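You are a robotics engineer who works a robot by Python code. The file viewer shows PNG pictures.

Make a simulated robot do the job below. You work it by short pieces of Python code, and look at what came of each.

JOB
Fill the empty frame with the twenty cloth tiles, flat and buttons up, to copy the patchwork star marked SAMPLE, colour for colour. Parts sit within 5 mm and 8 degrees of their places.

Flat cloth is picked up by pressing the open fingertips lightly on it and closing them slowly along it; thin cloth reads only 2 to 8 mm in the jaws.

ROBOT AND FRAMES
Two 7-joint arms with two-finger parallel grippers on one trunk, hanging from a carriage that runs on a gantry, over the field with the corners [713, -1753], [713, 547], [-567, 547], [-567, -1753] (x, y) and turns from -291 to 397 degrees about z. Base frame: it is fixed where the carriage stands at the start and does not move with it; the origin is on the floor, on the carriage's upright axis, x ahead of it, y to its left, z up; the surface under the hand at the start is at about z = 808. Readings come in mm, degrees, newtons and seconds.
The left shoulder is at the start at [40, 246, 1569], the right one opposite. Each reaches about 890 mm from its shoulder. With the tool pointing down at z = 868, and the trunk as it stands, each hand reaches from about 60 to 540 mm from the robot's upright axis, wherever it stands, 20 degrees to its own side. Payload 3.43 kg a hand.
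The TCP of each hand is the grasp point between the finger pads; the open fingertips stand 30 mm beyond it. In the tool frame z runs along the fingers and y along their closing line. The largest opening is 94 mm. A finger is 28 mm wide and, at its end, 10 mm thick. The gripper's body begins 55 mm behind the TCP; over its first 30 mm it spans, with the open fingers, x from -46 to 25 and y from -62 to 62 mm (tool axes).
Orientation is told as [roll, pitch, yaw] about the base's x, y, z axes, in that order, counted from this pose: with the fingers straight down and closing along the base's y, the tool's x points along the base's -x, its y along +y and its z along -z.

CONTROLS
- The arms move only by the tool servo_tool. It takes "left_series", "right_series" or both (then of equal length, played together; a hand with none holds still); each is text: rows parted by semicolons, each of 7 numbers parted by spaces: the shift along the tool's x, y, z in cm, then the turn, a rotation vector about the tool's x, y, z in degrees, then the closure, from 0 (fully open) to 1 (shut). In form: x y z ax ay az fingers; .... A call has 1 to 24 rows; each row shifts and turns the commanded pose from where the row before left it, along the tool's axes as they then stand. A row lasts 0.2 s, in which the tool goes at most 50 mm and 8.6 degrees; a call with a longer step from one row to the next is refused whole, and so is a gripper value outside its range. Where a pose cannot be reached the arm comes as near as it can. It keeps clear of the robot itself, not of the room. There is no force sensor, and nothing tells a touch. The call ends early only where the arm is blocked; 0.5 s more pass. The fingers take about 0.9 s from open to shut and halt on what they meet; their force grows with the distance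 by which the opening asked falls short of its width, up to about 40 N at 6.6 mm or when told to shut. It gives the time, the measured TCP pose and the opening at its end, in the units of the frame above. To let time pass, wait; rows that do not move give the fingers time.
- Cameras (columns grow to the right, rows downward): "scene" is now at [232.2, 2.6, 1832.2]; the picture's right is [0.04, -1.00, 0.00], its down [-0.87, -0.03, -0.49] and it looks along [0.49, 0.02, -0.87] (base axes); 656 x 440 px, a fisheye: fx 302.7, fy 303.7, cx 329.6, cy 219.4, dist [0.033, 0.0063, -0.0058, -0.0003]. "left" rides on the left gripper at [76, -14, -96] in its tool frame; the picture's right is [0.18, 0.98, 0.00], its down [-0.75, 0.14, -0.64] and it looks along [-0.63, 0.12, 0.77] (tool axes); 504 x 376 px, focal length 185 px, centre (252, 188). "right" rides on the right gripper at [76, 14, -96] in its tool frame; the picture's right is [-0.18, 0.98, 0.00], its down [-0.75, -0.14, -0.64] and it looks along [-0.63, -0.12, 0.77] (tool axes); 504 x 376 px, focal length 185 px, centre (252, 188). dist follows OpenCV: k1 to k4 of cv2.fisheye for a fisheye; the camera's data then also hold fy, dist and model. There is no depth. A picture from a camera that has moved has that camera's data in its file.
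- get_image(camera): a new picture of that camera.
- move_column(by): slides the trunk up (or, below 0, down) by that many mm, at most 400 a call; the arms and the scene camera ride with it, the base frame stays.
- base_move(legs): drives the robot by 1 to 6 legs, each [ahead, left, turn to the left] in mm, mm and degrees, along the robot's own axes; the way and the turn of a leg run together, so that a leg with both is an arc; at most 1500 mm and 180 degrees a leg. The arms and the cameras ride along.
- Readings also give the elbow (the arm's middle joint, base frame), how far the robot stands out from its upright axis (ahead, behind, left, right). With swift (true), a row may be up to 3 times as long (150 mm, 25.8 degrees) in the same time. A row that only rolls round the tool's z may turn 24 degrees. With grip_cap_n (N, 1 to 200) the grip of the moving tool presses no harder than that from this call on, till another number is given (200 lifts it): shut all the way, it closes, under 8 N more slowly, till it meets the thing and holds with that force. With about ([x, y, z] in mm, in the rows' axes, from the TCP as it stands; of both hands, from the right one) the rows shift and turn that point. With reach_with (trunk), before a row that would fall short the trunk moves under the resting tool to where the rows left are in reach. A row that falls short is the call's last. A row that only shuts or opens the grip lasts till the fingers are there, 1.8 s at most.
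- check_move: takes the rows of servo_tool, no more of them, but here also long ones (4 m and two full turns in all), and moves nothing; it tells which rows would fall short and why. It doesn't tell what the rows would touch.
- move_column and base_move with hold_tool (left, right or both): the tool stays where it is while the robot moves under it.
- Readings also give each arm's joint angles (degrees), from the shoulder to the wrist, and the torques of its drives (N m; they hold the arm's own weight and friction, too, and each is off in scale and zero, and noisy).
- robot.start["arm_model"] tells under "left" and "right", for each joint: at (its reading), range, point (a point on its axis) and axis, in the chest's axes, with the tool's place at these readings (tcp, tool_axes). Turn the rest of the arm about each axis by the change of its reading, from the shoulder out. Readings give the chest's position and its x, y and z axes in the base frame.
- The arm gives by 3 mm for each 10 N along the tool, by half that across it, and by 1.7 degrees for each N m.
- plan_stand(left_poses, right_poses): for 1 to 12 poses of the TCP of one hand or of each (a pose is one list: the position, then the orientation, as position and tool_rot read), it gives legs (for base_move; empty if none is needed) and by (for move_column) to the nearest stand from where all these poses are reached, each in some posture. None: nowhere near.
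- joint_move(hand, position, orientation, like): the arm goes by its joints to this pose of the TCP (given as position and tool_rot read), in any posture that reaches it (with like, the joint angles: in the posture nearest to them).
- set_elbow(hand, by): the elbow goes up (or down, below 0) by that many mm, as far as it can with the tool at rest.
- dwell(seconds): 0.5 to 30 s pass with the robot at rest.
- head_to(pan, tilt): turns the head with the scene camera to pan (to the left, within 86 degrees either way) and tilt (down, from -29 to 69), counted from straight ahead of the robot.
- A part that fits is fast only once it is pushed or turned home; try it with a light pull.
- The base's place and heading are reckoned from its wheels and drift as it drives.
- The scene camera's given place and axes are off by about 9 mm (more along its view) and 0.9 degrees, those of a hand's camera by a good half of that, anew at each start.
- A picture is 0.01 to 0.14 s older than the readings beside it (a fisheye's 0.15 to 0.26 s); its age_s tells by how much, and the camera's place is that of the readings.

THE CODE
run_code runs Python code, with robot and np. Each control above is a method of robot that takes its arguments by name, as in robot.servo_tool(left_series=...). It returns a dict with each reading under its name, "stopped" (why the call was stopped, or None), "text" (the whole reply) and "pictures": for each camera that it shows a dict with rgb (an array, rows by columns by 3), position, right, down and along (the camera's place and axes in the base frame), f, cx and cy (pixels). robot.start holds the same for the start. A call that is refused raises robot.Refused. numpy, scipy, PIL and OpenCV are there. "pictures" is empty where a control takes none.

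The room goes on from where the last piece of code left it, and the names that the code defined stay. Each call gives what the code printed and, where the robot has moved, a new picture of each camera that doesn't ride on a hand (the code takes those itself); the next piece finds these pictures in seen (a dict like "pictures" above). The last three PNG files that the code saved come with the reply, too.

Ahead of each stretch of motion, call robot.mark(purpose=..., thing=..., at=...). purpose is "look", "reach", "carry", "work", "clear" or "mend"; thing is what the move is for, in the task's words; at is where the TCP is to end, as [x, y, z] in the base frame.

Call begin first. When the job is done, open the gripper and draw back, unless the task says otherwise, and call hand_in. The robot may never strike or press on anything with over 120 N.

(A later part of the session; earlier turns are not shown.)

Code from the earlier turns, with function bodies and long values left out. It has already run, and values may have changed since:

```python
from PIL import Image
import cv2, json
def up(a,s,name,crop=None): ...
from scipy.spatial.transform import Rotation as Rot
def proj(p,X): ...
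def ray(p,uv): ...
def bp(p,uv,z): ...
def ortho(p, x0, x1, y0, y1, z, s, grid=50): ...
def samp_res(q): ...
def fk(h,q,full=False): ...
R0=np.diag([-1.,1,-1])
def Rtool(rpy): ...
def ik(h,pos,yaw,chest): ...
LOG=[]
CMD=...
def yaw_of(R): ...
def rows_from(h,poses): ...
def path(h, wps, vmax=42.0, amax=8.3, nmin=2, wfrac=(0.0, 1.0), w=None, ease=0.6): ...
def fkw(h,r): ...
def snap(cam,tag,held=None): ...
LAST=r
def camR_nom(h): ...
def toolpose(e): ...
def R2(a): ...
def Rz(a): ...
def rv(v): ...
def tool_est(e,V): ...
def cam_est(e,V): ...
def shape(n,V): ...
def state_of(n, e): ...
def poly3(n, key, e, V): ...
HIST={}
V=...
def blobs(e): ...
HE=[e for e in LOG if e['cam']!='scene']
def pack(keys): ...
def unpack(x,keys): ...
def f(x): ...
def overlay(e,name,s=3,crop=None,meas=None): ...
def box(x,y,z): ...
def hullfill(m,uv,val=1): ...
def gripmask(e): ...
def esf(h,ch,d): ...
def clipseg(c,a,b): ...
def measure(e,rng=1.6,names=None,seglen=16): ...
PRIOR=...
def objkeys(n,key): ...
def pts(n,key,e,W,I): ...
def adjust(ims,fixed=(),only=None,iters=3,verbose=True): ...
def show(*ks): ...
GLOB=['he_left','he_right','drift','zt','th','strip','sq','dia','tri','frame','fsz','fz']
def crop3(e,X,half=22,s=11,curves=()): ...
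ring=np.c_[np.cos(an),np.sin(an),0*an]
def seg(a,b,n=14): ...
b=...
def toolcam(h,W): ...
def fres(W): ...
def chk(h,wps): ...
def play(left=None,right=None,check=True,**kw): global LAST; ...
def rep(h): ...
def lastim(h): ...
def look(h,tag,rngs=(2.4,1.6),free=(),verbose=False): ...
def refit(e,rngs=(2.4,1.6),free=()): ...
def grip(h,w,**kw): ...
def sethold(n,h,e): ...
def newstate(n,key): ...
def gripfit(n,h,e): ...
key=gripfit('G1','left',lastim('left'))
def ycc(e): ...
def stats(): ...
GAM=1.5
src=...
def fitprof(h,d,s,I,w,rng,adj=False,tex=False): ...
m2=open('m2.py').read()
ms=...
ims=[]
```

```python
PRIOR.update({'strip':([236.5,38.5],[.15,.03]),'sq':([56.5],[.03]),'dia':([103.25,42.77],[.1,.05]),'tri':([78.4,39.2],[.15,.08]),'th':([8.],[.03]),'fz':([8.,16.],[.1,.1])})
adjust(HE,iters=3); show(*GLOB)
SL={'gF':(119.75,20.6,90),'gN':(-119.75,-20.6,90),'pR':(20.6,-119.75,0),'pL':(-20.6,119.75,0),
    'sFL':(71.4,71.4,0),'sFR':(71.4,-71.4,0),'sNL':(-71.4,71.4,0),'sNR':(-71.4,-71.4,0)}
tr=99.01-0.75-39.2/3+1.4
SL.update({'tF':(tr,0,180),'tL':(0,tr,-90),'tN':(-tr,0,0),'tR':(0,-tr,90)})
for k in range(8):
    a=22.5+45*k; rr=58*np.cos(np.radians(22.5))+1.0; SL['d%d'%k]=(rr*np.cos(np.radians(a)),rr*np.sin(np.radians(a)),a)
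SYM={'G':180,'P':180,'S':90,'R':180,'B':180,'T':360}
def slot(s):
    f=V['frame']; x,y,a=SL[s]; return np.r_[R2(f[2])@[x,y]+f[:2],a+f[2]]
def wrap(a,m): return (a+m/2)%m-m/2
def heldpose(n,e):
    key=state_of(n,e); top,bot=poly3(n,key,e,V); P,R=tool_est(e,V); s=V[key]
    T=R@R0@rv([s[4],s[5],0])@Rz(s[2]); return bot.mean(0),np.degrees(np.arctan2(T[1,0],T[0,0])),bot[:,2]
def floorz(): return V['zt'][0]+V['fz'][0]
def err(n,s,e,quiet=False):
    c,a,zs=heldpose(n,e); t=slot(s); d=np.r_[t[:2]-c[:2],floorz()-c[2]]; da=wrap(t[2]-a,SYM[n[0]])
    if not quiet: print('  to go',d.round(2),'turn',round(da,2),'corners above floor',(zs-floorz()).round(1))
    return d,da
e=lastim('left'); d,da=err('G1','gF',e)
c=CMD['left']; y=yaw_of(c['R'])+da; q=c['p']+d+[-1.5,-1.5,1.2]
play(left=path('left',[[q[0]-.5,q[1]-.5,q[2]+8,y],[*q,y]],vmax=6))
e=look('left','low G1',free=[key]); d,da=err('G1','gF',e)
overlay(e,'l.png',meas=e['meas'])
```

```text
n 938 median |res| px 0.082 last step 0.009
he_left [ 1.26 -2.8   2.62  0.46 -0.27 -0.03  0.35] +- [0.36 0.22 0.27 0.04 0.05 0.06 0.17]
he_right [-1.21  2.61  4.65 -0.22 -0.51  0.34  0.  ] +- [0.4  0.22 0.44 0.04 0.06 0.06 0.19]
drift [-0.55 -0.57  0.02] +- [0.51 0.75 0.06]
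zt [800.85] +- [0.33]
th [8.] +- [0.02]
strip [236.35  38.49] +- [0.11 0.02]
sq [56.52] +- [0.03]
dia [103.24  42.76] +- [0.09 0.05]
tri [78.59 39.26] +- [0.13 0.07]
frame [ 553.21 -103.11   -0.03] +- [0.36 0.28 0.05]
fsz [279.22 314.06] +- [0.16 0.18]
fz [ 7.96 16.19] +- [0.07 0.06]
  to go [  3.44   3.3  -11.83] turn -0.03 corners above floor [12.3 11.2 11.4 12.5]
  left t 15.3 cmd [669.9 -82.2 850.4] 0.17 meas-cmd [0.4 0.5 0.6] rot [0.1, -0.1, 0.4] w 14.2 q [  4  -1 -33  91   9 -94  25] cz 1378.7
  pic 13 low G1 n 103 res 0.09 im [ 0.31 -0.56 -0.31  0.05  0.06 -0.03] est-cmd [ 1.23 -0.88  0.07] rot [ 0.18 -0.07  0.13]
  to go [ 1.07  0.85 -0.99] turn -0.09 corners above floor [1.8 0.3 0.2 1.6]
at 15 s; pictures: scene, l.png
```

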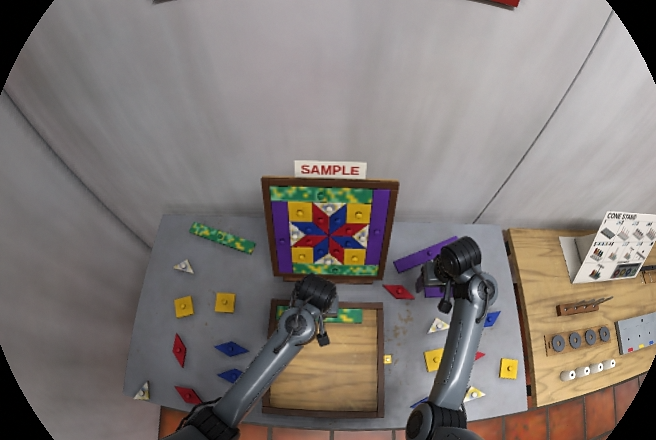

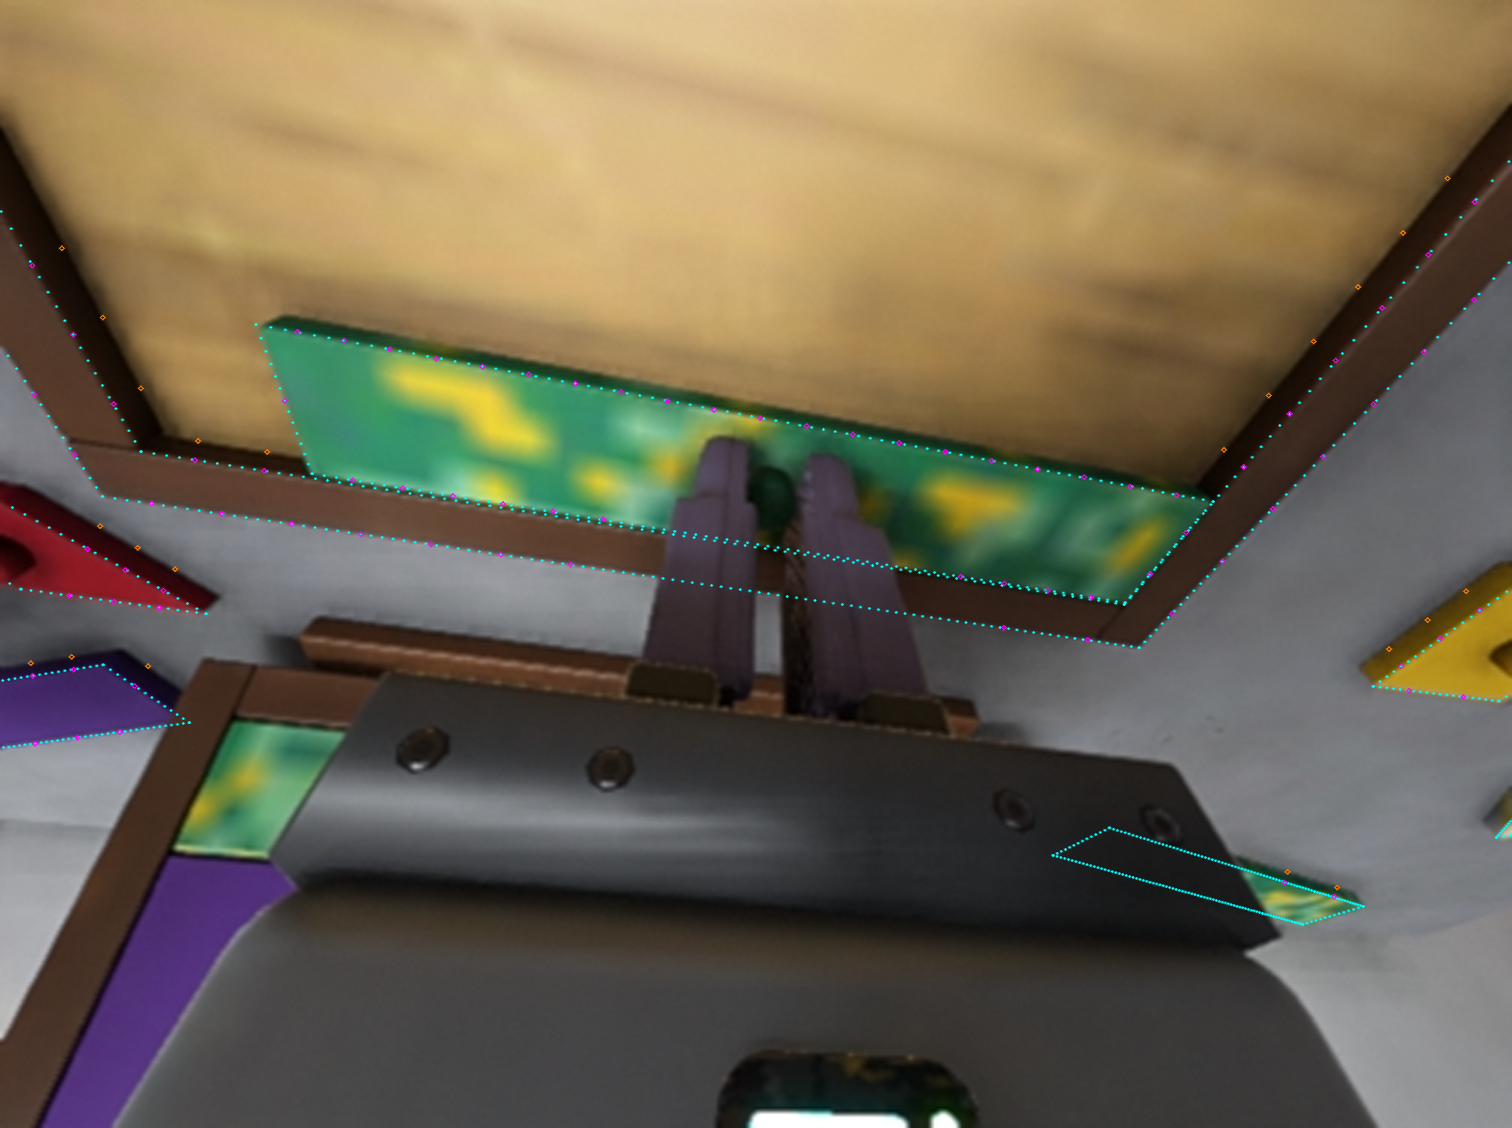

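```python
def nudge(h,d,da,n=2):
    c=CMD[h]; return play(**{h:path(h,[[*(c['p']+d),yaw_of(c['R'])+da]],nmin=n)},check=False)
nudge('left',d+[0,0,0.1],da,1)
e=look('left','set G1',free=[key]); d,da=err('G1','gF',e)
e2=look('left','set G1 b',free=[key]); d,da=err('G1','gF',e2)
```

```text
left t 15.8 cmd [671.  -81.3 849.5] 0.08 meas-cmd [ 0.5  0.6 -0.8] rot [0.0, 0.0, 0.4] w 14.2 q [  4  -1 -33  91   9 -94  25] cz 1378.7
  pic 14 set G1 n 102 res 0.1 im [-0.4  -0.73  0.78  0.08  0.04 -0.09] est-cmd [ 0.89 -0.61  0.43] rot [ 0.07 -0.01  0.18]
  to go [ 0.46 -0.08 -0.49] turn -0.05 corners above floor [ 1.1  0.2 -0.1  0.8]
  pic 15 set G1 b n 102 res 0.11 im [-0.4  -0.76  0.79  0.08  0.04 -0.08] est-cmd [ 0.88 -0.64  0.44] rot [ 0.07 -0.01  0.18]
  to go [ 0.46 -0.04 -0.51] turn -0.04 corners above floor [ 1.1  0.2 -0.1  0.8]
at 16 s; pictures: scene
```

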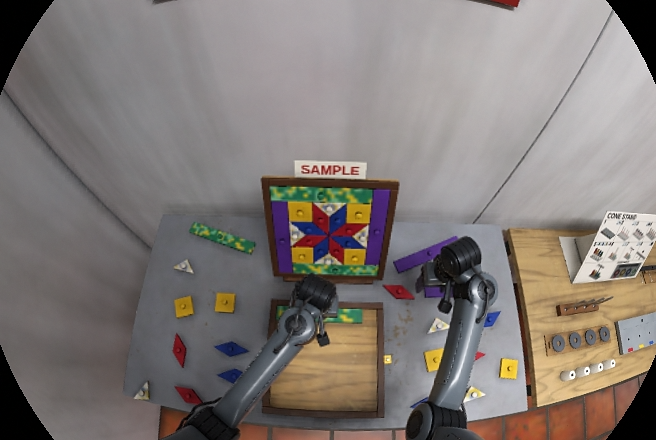

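```python
NAME={'G':'green border strip','P':'purple border strip','S':'yellow square','T':'white triangle','R':'red diamond','B':'blue diamond'}
PLACED={}
def release(h,n,s,up_=28,w=27.):
    e=lastim(h); c,a,_=heldpose(n,e); C=CMD[h]
    robot.mark(purpose='clear',thing=NAME[n[0]],at=(C['p']+[0,0,up_]).round(1).tolist())
    p=[(C['p'].copy(),C['R'].copy(),w)]+[(C['p']+[0,0,up_*k],C['R'].copy(),w) for k in(0.2,0.65,1.)]
    play(**{h:p})
    k=n+'@f'; V[k]=np.array([c[0],c[1],a]); PRIOR[k]=(V[k].copy(),[1.,1.,1.]); newstate(n,k); PLACED[n]=s
    v0=V[k].copy(); e=look(h,'left '+n,free=[k]); t=slot(s)
    print('  moved on release',(V[k]-v0).round(2),'off its aim',(V[k][:2]-t[:2]).round(2),round(wrap(V[k][2]-t[2],SYM[n[0]]),2),'n',sum(m['n']==n for m in e['meas']))
    return e
def offs(h):
    e=lastim(h)
    return e['cmd']['p']-tool_est(e,V)[0] if e['cmd'] is not None and np.allclose(e['cmd']['p'],CMD[h]['p']) else np.zeros(3)
def graspz(): return V['zt'][0]+8+31.6
def reachpath(h,n,yaw,via=(),w=28.,o=None,vmax=44):
    o=offs(h) if o is None else o
    g=np.r_[V[n][:2],graspz()]+o
    prev=np.array(via[-1][:2]) if len(via) else CMD[h]['p'][:2]; u=(prev-g[:2]); u/=np.linalg.norm(u)
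    return path(h,list(via)+[[*(g[:2]+u*12),g[2]+34,yaw],[*g[:2],g[2]+16,yaw],[*g,yaw]],w=w,vmax=vmax,wfrac=(0,.6),ease=0.8)
e=release('left','G1','gF'); overlay(e,'l.png',meas=e['meas'])
pl_=reachpath('left','G2',-16.3,via=[[684,20,892,0],[750,185,892,-7]])
pr_=reachpath('right','P1',-0.8,o=np.zeros(3))
for p in pl_: print(p[0].round(1),round(yaw_of(p[1]),1))
for p in pr_: print(p[0].round(1),round(yaw_of(p[1]),1),round(p[2]))
```

```text
left t 17.5 cmd [671.  -81.3 877.5] 0.08 meas-cmd [ 0.7 -0.6  1.7] rot [0.0, -0.1, 0.4] w 27.2 q [  4  -1 -34  95   9 -99  25] cz 1378.7
  pic 16 left G1 n 135 res 0.07 im [ 0.41 -0.12 -0.09  0.1   0.   -0.05] est-cmd [ 0.88 -0.72  2.05] rot [ 0.12 -0.1   0.22]
  moved on release [ 0.57  0.39 -0.07] off its aim [0.11 0.43] -0.02 n 47
[671.2 -73.5 879.1] 0.1
[672.  -59.9 882. ] 0.1
[673.9 -41.  885.6] 0.1
[677.3 -17.5 889.4] 0.0
[682.2  10.1 891.8] 0.0
[688.7  42.7 892. ] -0.2
[699.2  81.9 892. ] -1.3
[713.7 123.3 892. ] -3.1
[731.6 160.4 892. ] -5.1
[752.  186.8 892. ] -7.2
[783.8 205.5 890.3] -9.8
[823.7 220.6 886.4] -12.7
[859.7 231.9 880.8] -15.1
[883.6 239.4 874.5] -16.2
[895.5 244.1 865. ] -16.3
[899.4 245.7 852.6] -16.3
[899.4 245.7 843.7] -16.3
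[899.4 245.7 838.4] -16.3
[ 735.9 -400.7  909.4] -0.6 49
[ 739.7 -439.6  901.3] -0.7 41
[ 743.3 -476.2  887.1] -0.8 33
[ 745.7 -500.1  869.9] -0.8 28
[ 746.4 -507.3  850.9] -0.8 28
[ 746.4 -507.3  840.5] -0.8 28
at 18 s; pictures: scene, l.png
```

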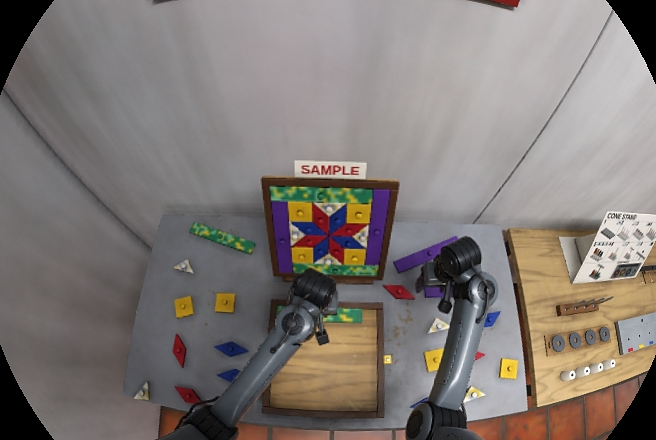

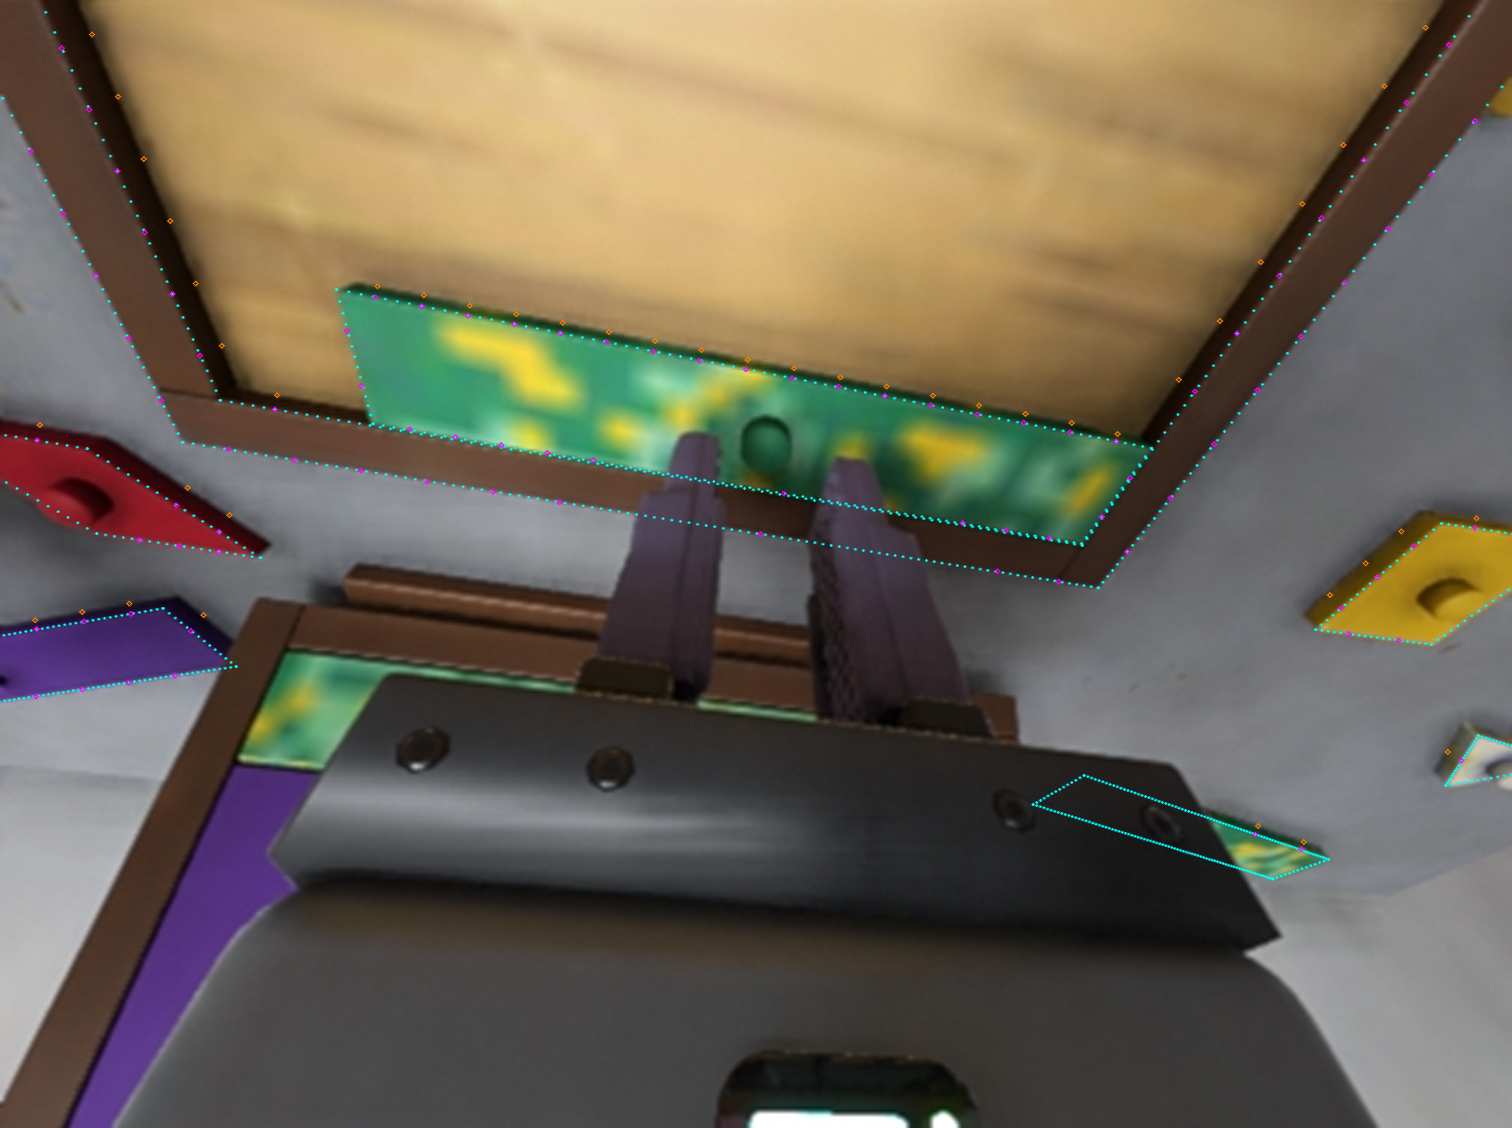

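```python
def offs(h,k=6):
    es=[e for e in HE if e['cam']==h and e['idx']>=10][-k:]
    return np.mean([e['cmd']['p']-tool_est(e,V)[0] for e in es],0) if es else np.zeros(3)
pl_=reachpath('left','G2',-16.3,via=[[684,20,892,0],[750,185,892,-7]])
g=V['P1']; pr_=path('right',[[g[0]-1,g[1]+14,878,-0.8],[g[0],g[1],862,-0.8]],w=28,nmin=7,wfrac=(0,.7))
robot.mark(purpose='reach',thing='green border strip (left hand), purple border strip (right hand)',at=[*V['G2'][:2].round(1).tolist(),840.5])
play(pl_,pr_)
a=look('left','at G2',free=['G2']); b=look('right','above P1',free=['P1'])
adjust(HE,iters=2); show('he_left','he_right','G2','P1')
print(tool_est(a,V)[0]-np.r_[V['G2'][:2],graspz()], tool_est(b,V)[0]-np.r_[V['P1'][:2],graspz()])
overlay(a,'l.png',meas=a['meas']); overlay(b,'r.png',meas=b['meas'])
```

```text
Traceback (most recent call last):
  File "code24", line 8, in <module>
    play(pl_,pr_)
    ~~~~^^^^^^^^^
  File "code14", line 13, in play
    if 'every row is in reach' not in t or 'short' in t: raise RuntimeError('not moved: '+t)
                                                         ^^^^^^^^^^^^^^^^^^^^^^^^^^^^^^^^^^^
RuntimeError: not moved: right hand would fall short: row 1, 2 (row 1: the arm would meet the robot's body; short by 19.0 mm and 0.0 degrees; another posture of the arm reaches the last pose; with reach_with the robot looks for a place from which the rows are in reach)
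at 18 s; pictures: scene
```

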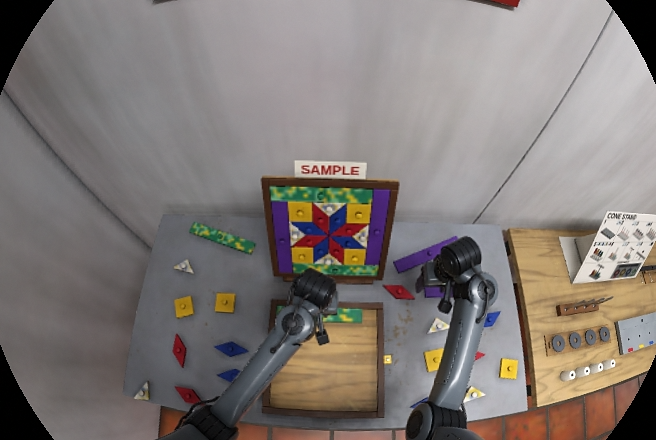

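```python
def ok(h,poses):
    if len(poses)>24: poses=[poses[i] for i in np.unique(np.linspace(0,len(poses)-1,24).round().astype(int))]
    rows,_=rows_from(h,poses); t=robot.check_move(**{h+'_series':'; '.join(rows)})['text']
    return t
for y in(-0.8,-8,-15,-25):
    p=path('right',[[g[0]-3,g[1]+70,882,y*0.8],[g[0]-1,g[1]+14,872,y],[g[0],g[1],862,y]],w=28,nmin=7,wfrac=(0,.7))
    print(y,ok('right',p)[:150])
    print('   ',chk('right',[[g[0]-3,g[1]+70,882,y*0.8],[g[0],g[1],862,y],[g[0],g[1],840,y],[g[0],g[1],870,y],[700,-440,884,y-25],[600,-280,884,y-80],[574,-223,880,y-89],[574,-223,848,y-89]])['text'][:200])
```

```text
-0.8 every row is in reach
    every row is in reach
-8 every row is in reach
    every row is in reach
-15 every row is in reach
    every row is in reach
-25 every row is in reach
    every row is in reach
at 18 s; pictures: scene
```

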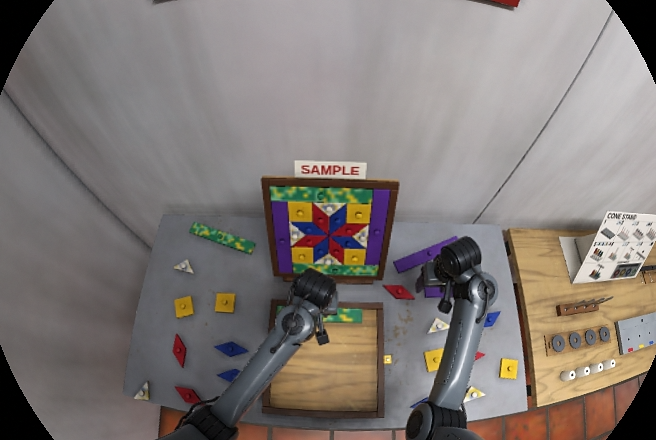

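```python
y=-10
pr_=path('right',[[g[0]-3,g[1]+70,882,y*0.8],[g[0]-1,g[1]+14,872,y],[g[0],g[1],862,y]],w=28,nmin=8,wfrac=(0,.7))
robot.mark(purpose='reach',thing='green border strip (left hand), purple border strip (right hand)',at=[*V['G2'][:2].round(1).tolist(),840.5])
play(pl_,pr_)
a=look('left','at G2',free=['G2']); b=look('right','above P1',free=['P1'])
adjust(HE,iters=2); show('he_left','he_right','G2','P1')
print(tool_est(a,V)[0]-np.r_[V['G2'][:2],graspz()], tool_est(b,V)[0]-np.r_[V['P1'][:2],graspz()])
overlay(a,'l.png',meas=a['meas']); overlay(b,'r.png',meas=b['meas'])
```

```text
left t 21.5 cmd [899.3 245.9 839.7] -16.3 meas-cmd [1.3 1.8 0.9] rot [-0.2, 0.2, -15.9] w 26.8 q [ 43   9   8  31  -5 -75 -23] cz 1378.7
  right t 21.5 cmd [ 746.4 -507.3  862. ] -10.0 meas-cmd [0.5 1.3 0.2] rot [0.0, 0.4, -9.5] w 28.4 q [ 14   3  27  80 -41 -95  23] cz 1378.7
  pic 17 at G2 n 54 res 0.19 im [ 0.   -0.   -0.48  0.06  0.07  0.  ] est-cmd [1.82 1.45 0.2 ] rot [-0.11  0.22  0.31]
  pic 18 above P1 n 105 res 0.19 im [-0.11  0.82  0.25 -0.05  0.18 -0.03] est-cmd [1.33 1.23 0.53] rot [0.01 0.5  0.52]
n 1539 median |res| px 0.09 last step 0.068
he_left [ 1.46 -3.04  2.41  0.41 -0.25 -0.    0.27] +- [0.33 0.2  0.26 0.03 0.04 0.05 0.16]
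he_right [-0.84  2.84  4.21 -0.19 -0.48  0.33  0.27] +- [0.37 0.2  0.38 0.04 0.05 0.05 0.17]
G2 [900.03 245.43  73.61] +- [0.42 0.51 0.08]
P1 [ 746.27 -506.6    89.25] +- [0.41 0.24 0.05]
[ 1.3398621   1.72158613 -0.70650028] [ 1.434524   0.6875702 21.8304308]
at 22 s; pictures: scene, l.png, r.png
```

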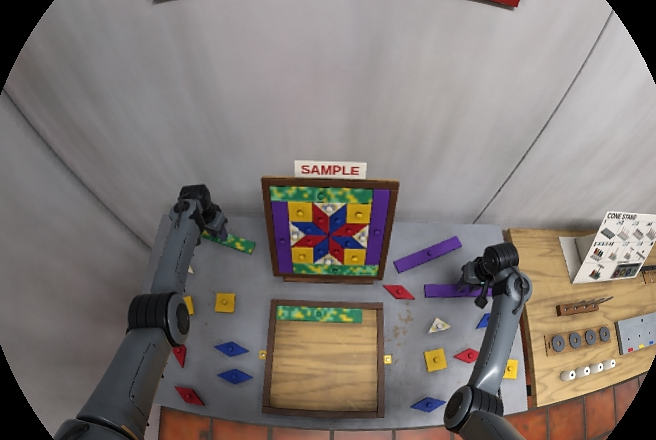

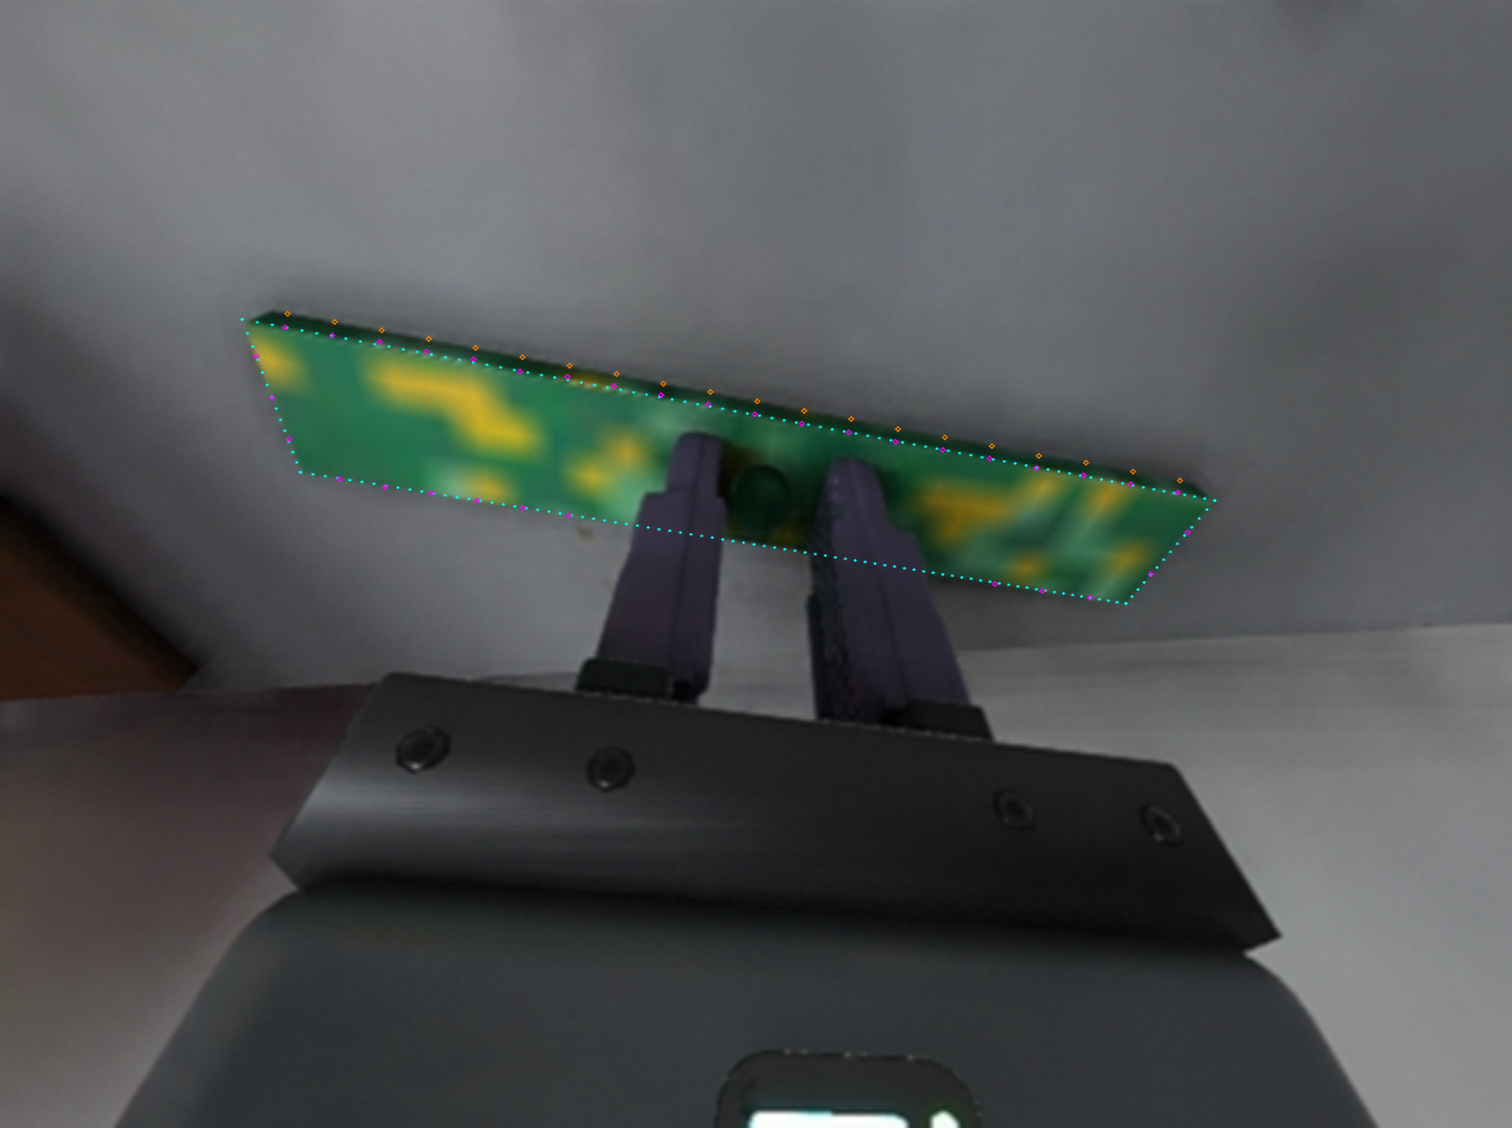

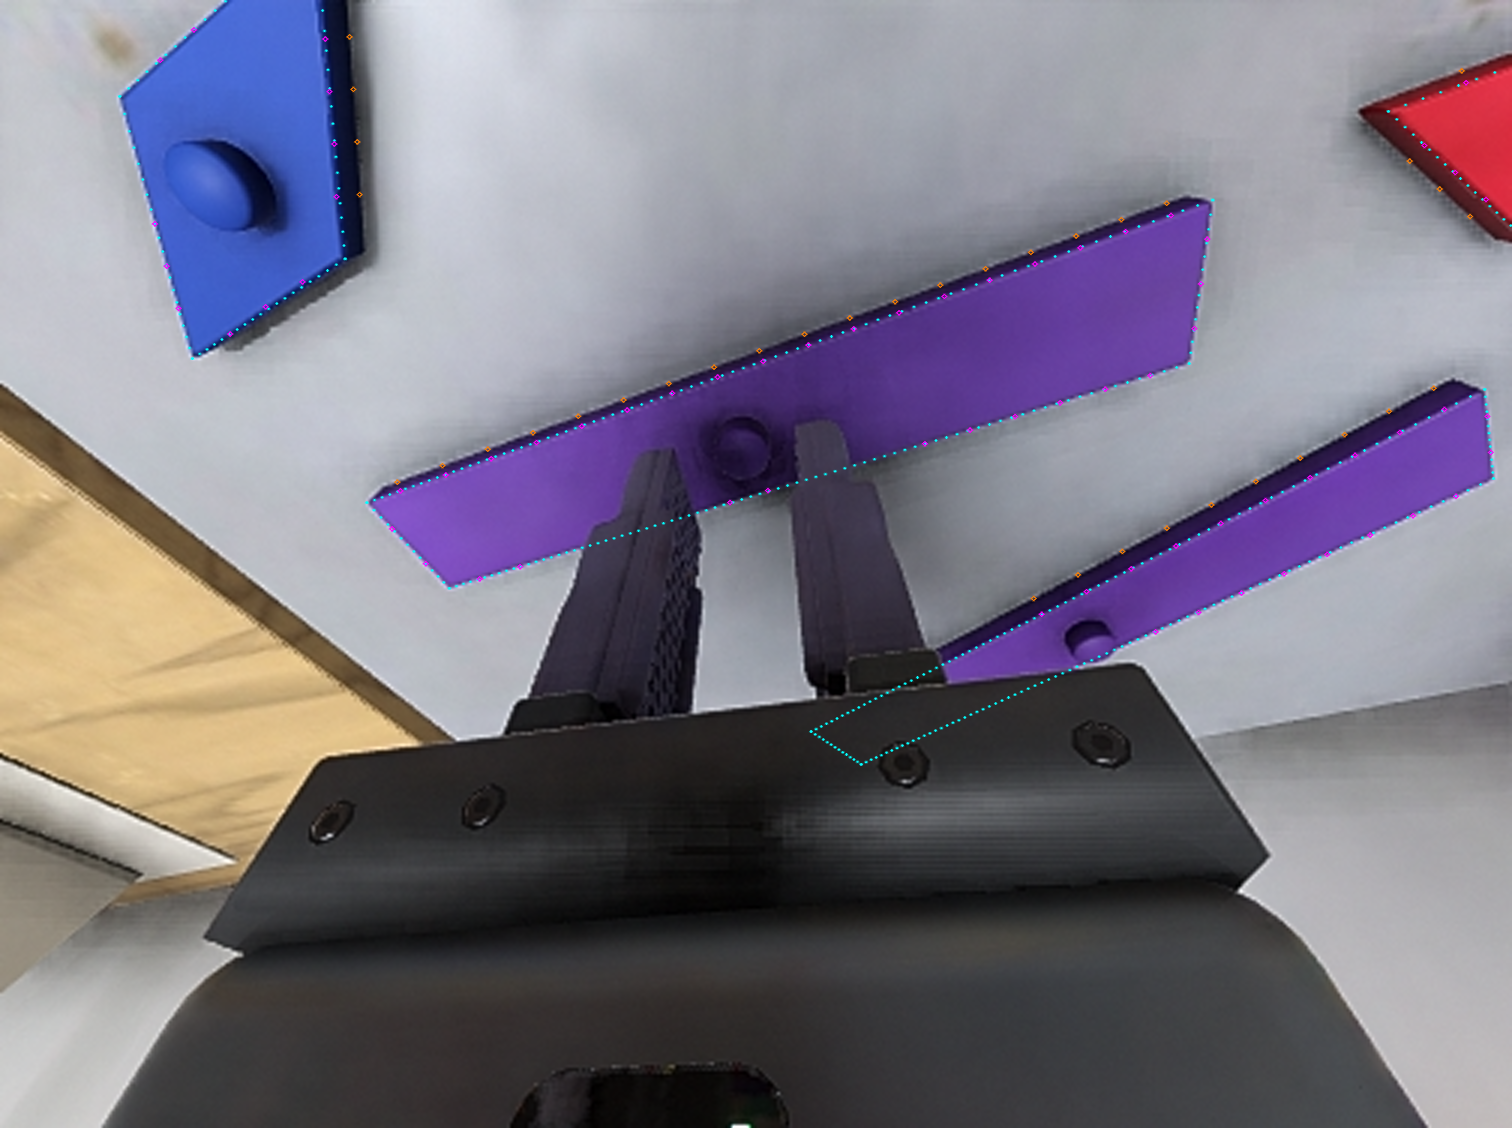

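```python
def sync(h,e,kp=0.5,kr=0.7):
    P,R=tool_est(e,V); c=CMD[h]
    c['p']=c['p']+kp*(P-c['p']); c['R']=Rot.from_rotvec(kr*Rot.from_matrix(R@c['R'].T).as_rotvec()).as_matrix()@c['R']
def take(h,n,s):
    t=slot(s); robot.mark(purpose='carry',thing=NAME[n[0]],at=[*t[:2].round(1).tolist(),round(floorz()+39.6,1)])
    grip(h,0.,grip_cap_n=25)
    w=LAST[h+'_gripper_width']; assert 12<w<16.5,w
    e=snap(h,'grip '+n); V['im%d'%e['idx']]=np.zeros(6); HE.append(e)
    # the jaws centre the button on their closing line
    P,R=tool_est(e,V); k2=n+'@t'; V[k2]=V[n].copy(); yv=R[:2,1]; V[k2][:2]+=yv*((P[:2]-V[n][:2])@yv); newstate(n,k2); HIST[n][-1]=(e['idx'],k2)
    refit(e,(2.4,1.6),free=[k2])
    P,R=tool_est(e,V); M=R@R0; st=V[k2]
    o=M.T@(np.r_[st[:2],V['zt'][0]+V['th'][0]]-P); T=M.T@Rz(st[2]); yw=np.degrees(np.arctan2(T[1,0],T[0,0]))
    tl=Rot.from_matrix(T@Rz(yw).T).as_rotvec(degrees=True)
    key=n+'@h'+h[0]; V[key]=np.array([o[0],o[1],yw,o[2],tl[0],tl[1]]); PRIOR[key]=(V[key].copy(),[1,1,2,.15,.5,.7])
    newstate(n,key); print('  shift on closing',(V[k2]-V[n]).round(2),'in hand',V[key].round(2),'n',sum(m['n']==n for m in e['meas']))
    sync(h,e); return key
def placepose(h,n,s,near):
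    k=V[n+'@h'+h[0]]; t=slot(s); yaw=near+wrap(t[2]-k[2]-near,SYM[n[0]])
    return np.r_[t[:2]-R2(yaw)@k[:2],floorz()+8-k[3]],yaw
def carrypath(h,n,s,near,via=(),off=(0,0),zt=884.,vmax=42):
    q,yaw=placepose(h,n,s,near); q=q+[*off,0]; c=CMD[h]; y0=yaw_of(c['R']); p0=c['p']
    first=np.array(via[0][:2]) if len(via) else q[:2]; last=np.array(via[-1][:2]) if len(via) else p0[:2]
    u0=first-p0[:2]; u0/=np.linalg.norm(u0); u1=last-q[:2]; u1/=np.linalg.norm(u1)
    wps=[[*(p0[:2]+u0*1.5),p0[2]+16,y0],[*(p0[:2]+u0*16),zt-8,y0+np.clip(yaw-y0,-3,3)]]+list(via)+[[*(q[:2]+u1*22),zt-2,yaw-np.clip(yaw-y0,-3,3)],[*(q[:2]+u1*2),q[2]+24,yaw],[*q[:2],q[2]+12.5,yaw]]
    return path(h,wps,vmax=vmax,ease=0.7)
def showpath(p): print(np.array([[*x[0],yaw_of(x[1]),x[2]] for x in p]).round(1))
sync('left',a); 
P,R=tool_est(b,V); d=np.r_[V['P1'][:2],graspz()]-P; sync('right',b,1.,1.)
robot.mark(purpose='reach',thing=NAME['P'],at=[*V['P1'][:2].round(1).tolist(),840.5])
c=CMD['right']; play(right=path('right',[[*(c['p']+d),-10]],nmin=3))
key=take('right','P1','pR')
p=carrypath('right','P1','pR',-100,via=[[665,-380,886,-52]],off=(-2,2)); showpath(p); print(ok('right',p))
```

```text
right t 22.8 cmd [ 746.3 -506.6  840.6] -10.0 meas-cmd [ 0.6 -1.1 -1. ] rot [0.1, -0.2, -9.9] w 28.5 q [ 13   6  24  77 -39 -90  24] cz 1378.7
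  right t 24.2 cmd [ 746.3 -506.6  840.6] -10.0 meas-cmd [ 0.7  0.1 -0.4] rot [0.0, -0.2, -10.3] w 14.3 q [ 13   5  24  77 -39 -90  24] cz 1378.6
  pic 19 grip P1 n 99 res 0.12 im [ 0.16  0.    0.1  -0.03  0.1  -0.02] est-cmd [ 0.89 -0.43 -0.29] rot [-0.02 -0.12 -0.4 ]
  shift on closing [ 0.19 -0.3  -0.08] in hand [ -0.77   0.    99.57 -31.25  -0.     0.12] n 56
[[ 746.6 -506.6  846.2  -10.3    0. ]
 [ 746.1 -505.9  854.1  -10.3    0. ]
 [ 744.1 -502.8  864.8  -10.8    0. ]
 [ 738.9 -494.6  875.4  -12.9    0. ]
 [ 732.  -484.   878.4  -16.     0. ]
 [ 722.6 -469.6  880.9  -20.7    0. ]
 [ 711.  -451.8  882.9  -26.8    0. ]
 [ 697.6 -431.3  884.5  -34.1    0. ]
 [ 683.4 -409.1  885.5  -42.     0. ]
 [ 669.3 -386.8  886.   -49.7    0. ]
 [ 655.8 -364.9  886.   -57.1    0. ]
 [ 641.9 -341.8  885.8  -65.1    0. ]
 [ 628.1 -318.4  885.4  -73.3    0. ]
 [ 615.  -296.   884.9  -80.8    0. ]
 [ 603.1 -275.6  884.1  -87.3    0. ]
 [ 592.8 -258.   883.2  -92.4    0. ]
 [ 584.3 -243.4  882.2  -96.     0. ]
 [ 577.  -231.   879.   -98.4    0. ]
 [ 572.6 -223.6  872.8  -99.6    0. ]
 [ 571.6 -222.   866.3  -99.6    0. ]
 [ 571.4 -221.6  860.7  -99.6    0. ]]
every row is in reach
at 24 s; pictures: scene
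```

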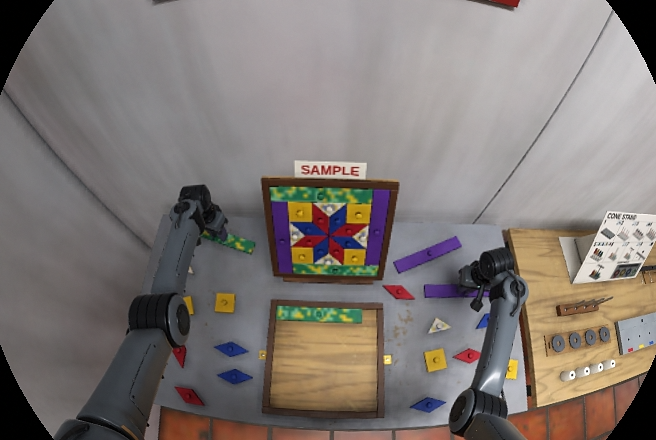

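```python
play(right=p)
e=look('right','over P1',rngs=(3.,2.,1.6),free=[key]); adjust(HE,iters=2); show(key,'he_right','he_left','frame','fsz'); d,da=err('P1','pR',e)
overlay(e,'r.png',meas=e['meas'])
```

```text
right t 28.8 cmd [ 571.4 -221.6  860.7] -99.58 meas-cmd [-0.7 -0.3 -1.1] rot [0.3, 0.3, -99.4] w 14.3 q [-16   7 -26 113  -4 -95 130] cz 1379.2
  pic 20 over P1 n 90 res 0.09 im [ 0.06 -0.02  0.13  0.02  0.16  0.03] est-cmd [-0.41 -0.93 -0.92] rot [ 0.27 -0.19  0.2 ]
n 1728 median |res| px 0.087 last step 0.025
P1@hr [ -0.23  -0.83  99.91 -31.25   0.21   1.41] +- [0.24 0.3  0.09 0.14 0.12 0.22]
he_right [-0.82  3.    4.19 -0.15 -0.47  0.34  0.27] +- [0.28 0.18 0.19 0.03 0.04 0.05 0.15]
he_left [ 1.47 -3.06  2.45  0.41 -0.25  0.    0.21] +- [0.28 0.19 0.21 0.03 0.04 0.04 0.16]
frame [ 552.92 -103.09   -0.01] +- [0.24 0.21 0.04]
fsz [279.02 313.86] +- [0.13 0.15]
  to go [  3.2   -1.02 -11.46] turn -0.53 corners above floor [13.4 10.6  9.5 12.3]
at 29 s; pictures: scene, r.png
```

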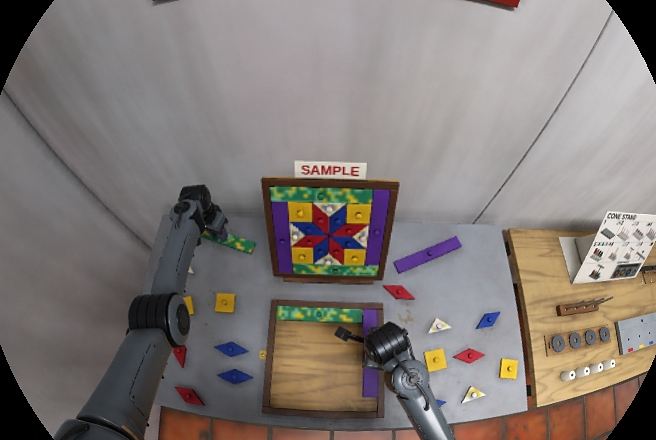

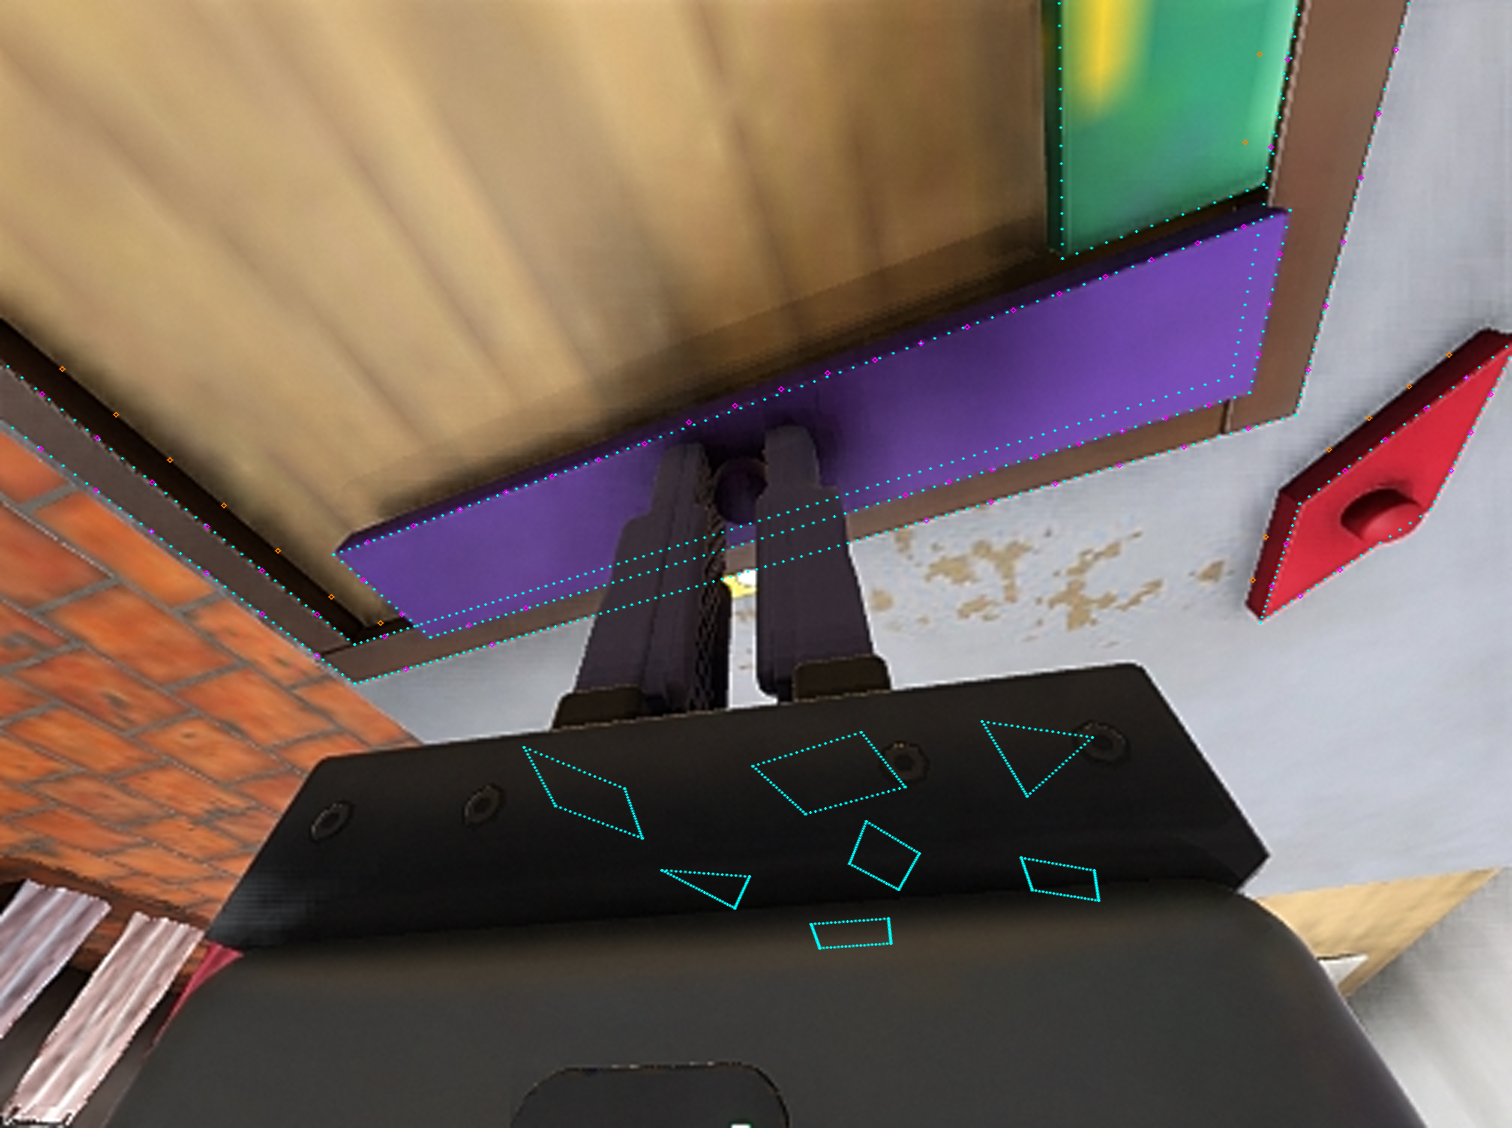

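```python
def clip3(c,Q,zmin=25.):
    out=[]; z=(Q-c['position'])@c['along']-zmin
    for i in range(len(Q)):
        j=(i+1)%len(Q)
        if z[i]>=0: out.append(Q[i])
        if (z[i]>=0)!=(z[j]>=0): out.append(Q[i]+(Q[j]-Q[i])*z[i]/(z[i]-z[j]))
    return np.array(out).reshape(-1,3)
ms=ms.replace("""        if ((top-c['position'])@c['along']).min()<15: continue
        m=np.zeros_like(gm); hullfill(m,proj(c,np.r_[top,bot])); sil[n]=m""","""        Q=np.r_[clip3(c,top),clip3(c,bot)]
        if len(Q)<3: continue
        m=np.zeros_like(gm); hullfill(m,proj(c,Q)); sil[n]=m""")
ms=ms.replace("""                        Ut=proj(c,top); cc=Ut.mean(0)
                        for k in range(N):
                            if k==i: continue
                            ek=Ut[(k+1)%N]-Ut[k]; nk=np.array([-ek[1],ek[0]])/np.linalg.norm(ek); nk*=np.sign((cc-Ut[k])@nk)
                            m&=((XX[sl]-Ut[k][0])*nk[0]+(YY[sl]-Ut[k][1])*nk[1]>1.2)""","""                        for k in range(N):
                            if k==i: continue
                            pn_=np.cross(top[k]-c['position'],top[(k+1)%N]-c['position']); pn_*=np.sign((top.mean(0)-c['position'])@pn_)
                            l_=np.array([pn_@c['right'],pn_@c['down'],pn_@c['along']*c['f']]); l_/=np.hypot(l_[0],l_[1])
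                            m&=((XX[sl]-c['cx'])*l_[0]+(YY[sl]-c['cy'])*l_[1]+l_[2]>1.2)""")
# rim edges with a tile against them: no floor line, and seams get the seam model
ms=ms.replace("if '@h' in objs[k][0]: occ|=cv2.dilate(m,np.ones((5,5),np.uint8))","if '@h' in objs[k][0]: occ|=cv2.dilate(m,np.ones((5,5),np.uint8))")
ms=ms.replace("adj=nb[pn[:,1],pn[:,0]].any()","pn=np.round(um[None]+nv*np.arange(1.5,w+5,1.5)[:,None]).astype(int).clip(0,[503,375]); adj=nb[pn[:,1],pn[:,0]].any()")
exec(ms)
V[key]=PRIOR[key][0].copy()
for e_ in (LOG[19],LOG[20]):
    e_['meas']=measure(e_,2.); adjust([e_],only=lambda k:k=='im%d'%e_['idx'] or k=='P1@t',verbose=False)
    for i in range(4): print(e_['idx'],i,np.array([m['res'] for m in e_['meas'] if m['n']=='P1' and m['i']==i and m['which']==0]).round(2))
e=LOG[20]
for n in('G1','Fi','Fo','R3'):
    for i in range(4):
        for wh in(0,1):
            x=[m['res']/m['pxmm'] for m in e['meas'] if m['n']==n and m['i']==i and m['which']==wh]
            if x: print(n,i,wh,np.round(x,2))
A=LOG[19]['pic']['rgb'];B=LOG[20]['pic']['rgb']
up(np.vstack([np.hstack([I[55:145,370:440],I[140:230,95:165]]) for I in(A,B)]),8,'a.png')
```

```text
19 0 [-0.03  0.2   0.03  0.19  0.23  0.05  0.07  0.03  0.07  0.03 -0.29  0.08 -0.28 -0.27 -0.04  0.16  0.16  0.17 -0.05  0.22]
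19 1 [0.06 0.06]
19 2 [-0.01 -0.02  0.27  0.09  0.   -0.03 -0.07 -0.06 -0.05 -0.07]
19 3 [0.02 0.02 0.03]
20 0 [ 0.42  0.42  0.41  0.52  0.67  0.75  0.69  0.65  0.03 -0.42 -0.65 -0.58 -0.64  1.14  1.02  0.99  0.81  0.98  0.86  0.82]
20 1 [-0.09 -0.07]
20 2 [-0.    0.05  0.04  0.08 -0.05 -0.04 -0.04 -0.09 -0.08 -0.13]
20 3 [0.33 0.4  0.44]
G1 0 0 [ 0.07  0.05 -0.03 -0.14 -0.43]
G1 0 1 [ 0.48  0.17 -0.02 -0.02  0.05]
G1 1 0 [0.05 0.03 0.01 0.01]
G1 2 0 [-0.05 -0.05 -0.07]
Fi 0 0 [0.57]
Fi 0 1 [0.06]
Fi 1 0 [0.05 0.11 0.19 0.11 0.04 0.05]
Fi 1 1 [-0.25 -0.44 -0.6  -0.63 -0.66 -0.6 ]
Fo 1 0 [-0.04 -0.08  0.1   0.05 -0.01]
Fo 2 0 [-0.05 -0.06 -0.02  0.    0.05  0.06  0.05  0.09]
Fo 3 0 [0.07 0.05 0.05 0.05 0.03 0.03]
R3 0 0 [0.11 0.35 0.21 0.64]
R3 0 1 [-0.6  -0.64 -0.56 -0.7 ]
R3 1 0 [ 0.02 -0.17]
R3 1 1 [-0.17 -0.16]
R3 2 0 [-0.04 -0.18]
R3 3 0 [-0.03  0.01 -0.03]
at 29 s; pictures: a.png
```

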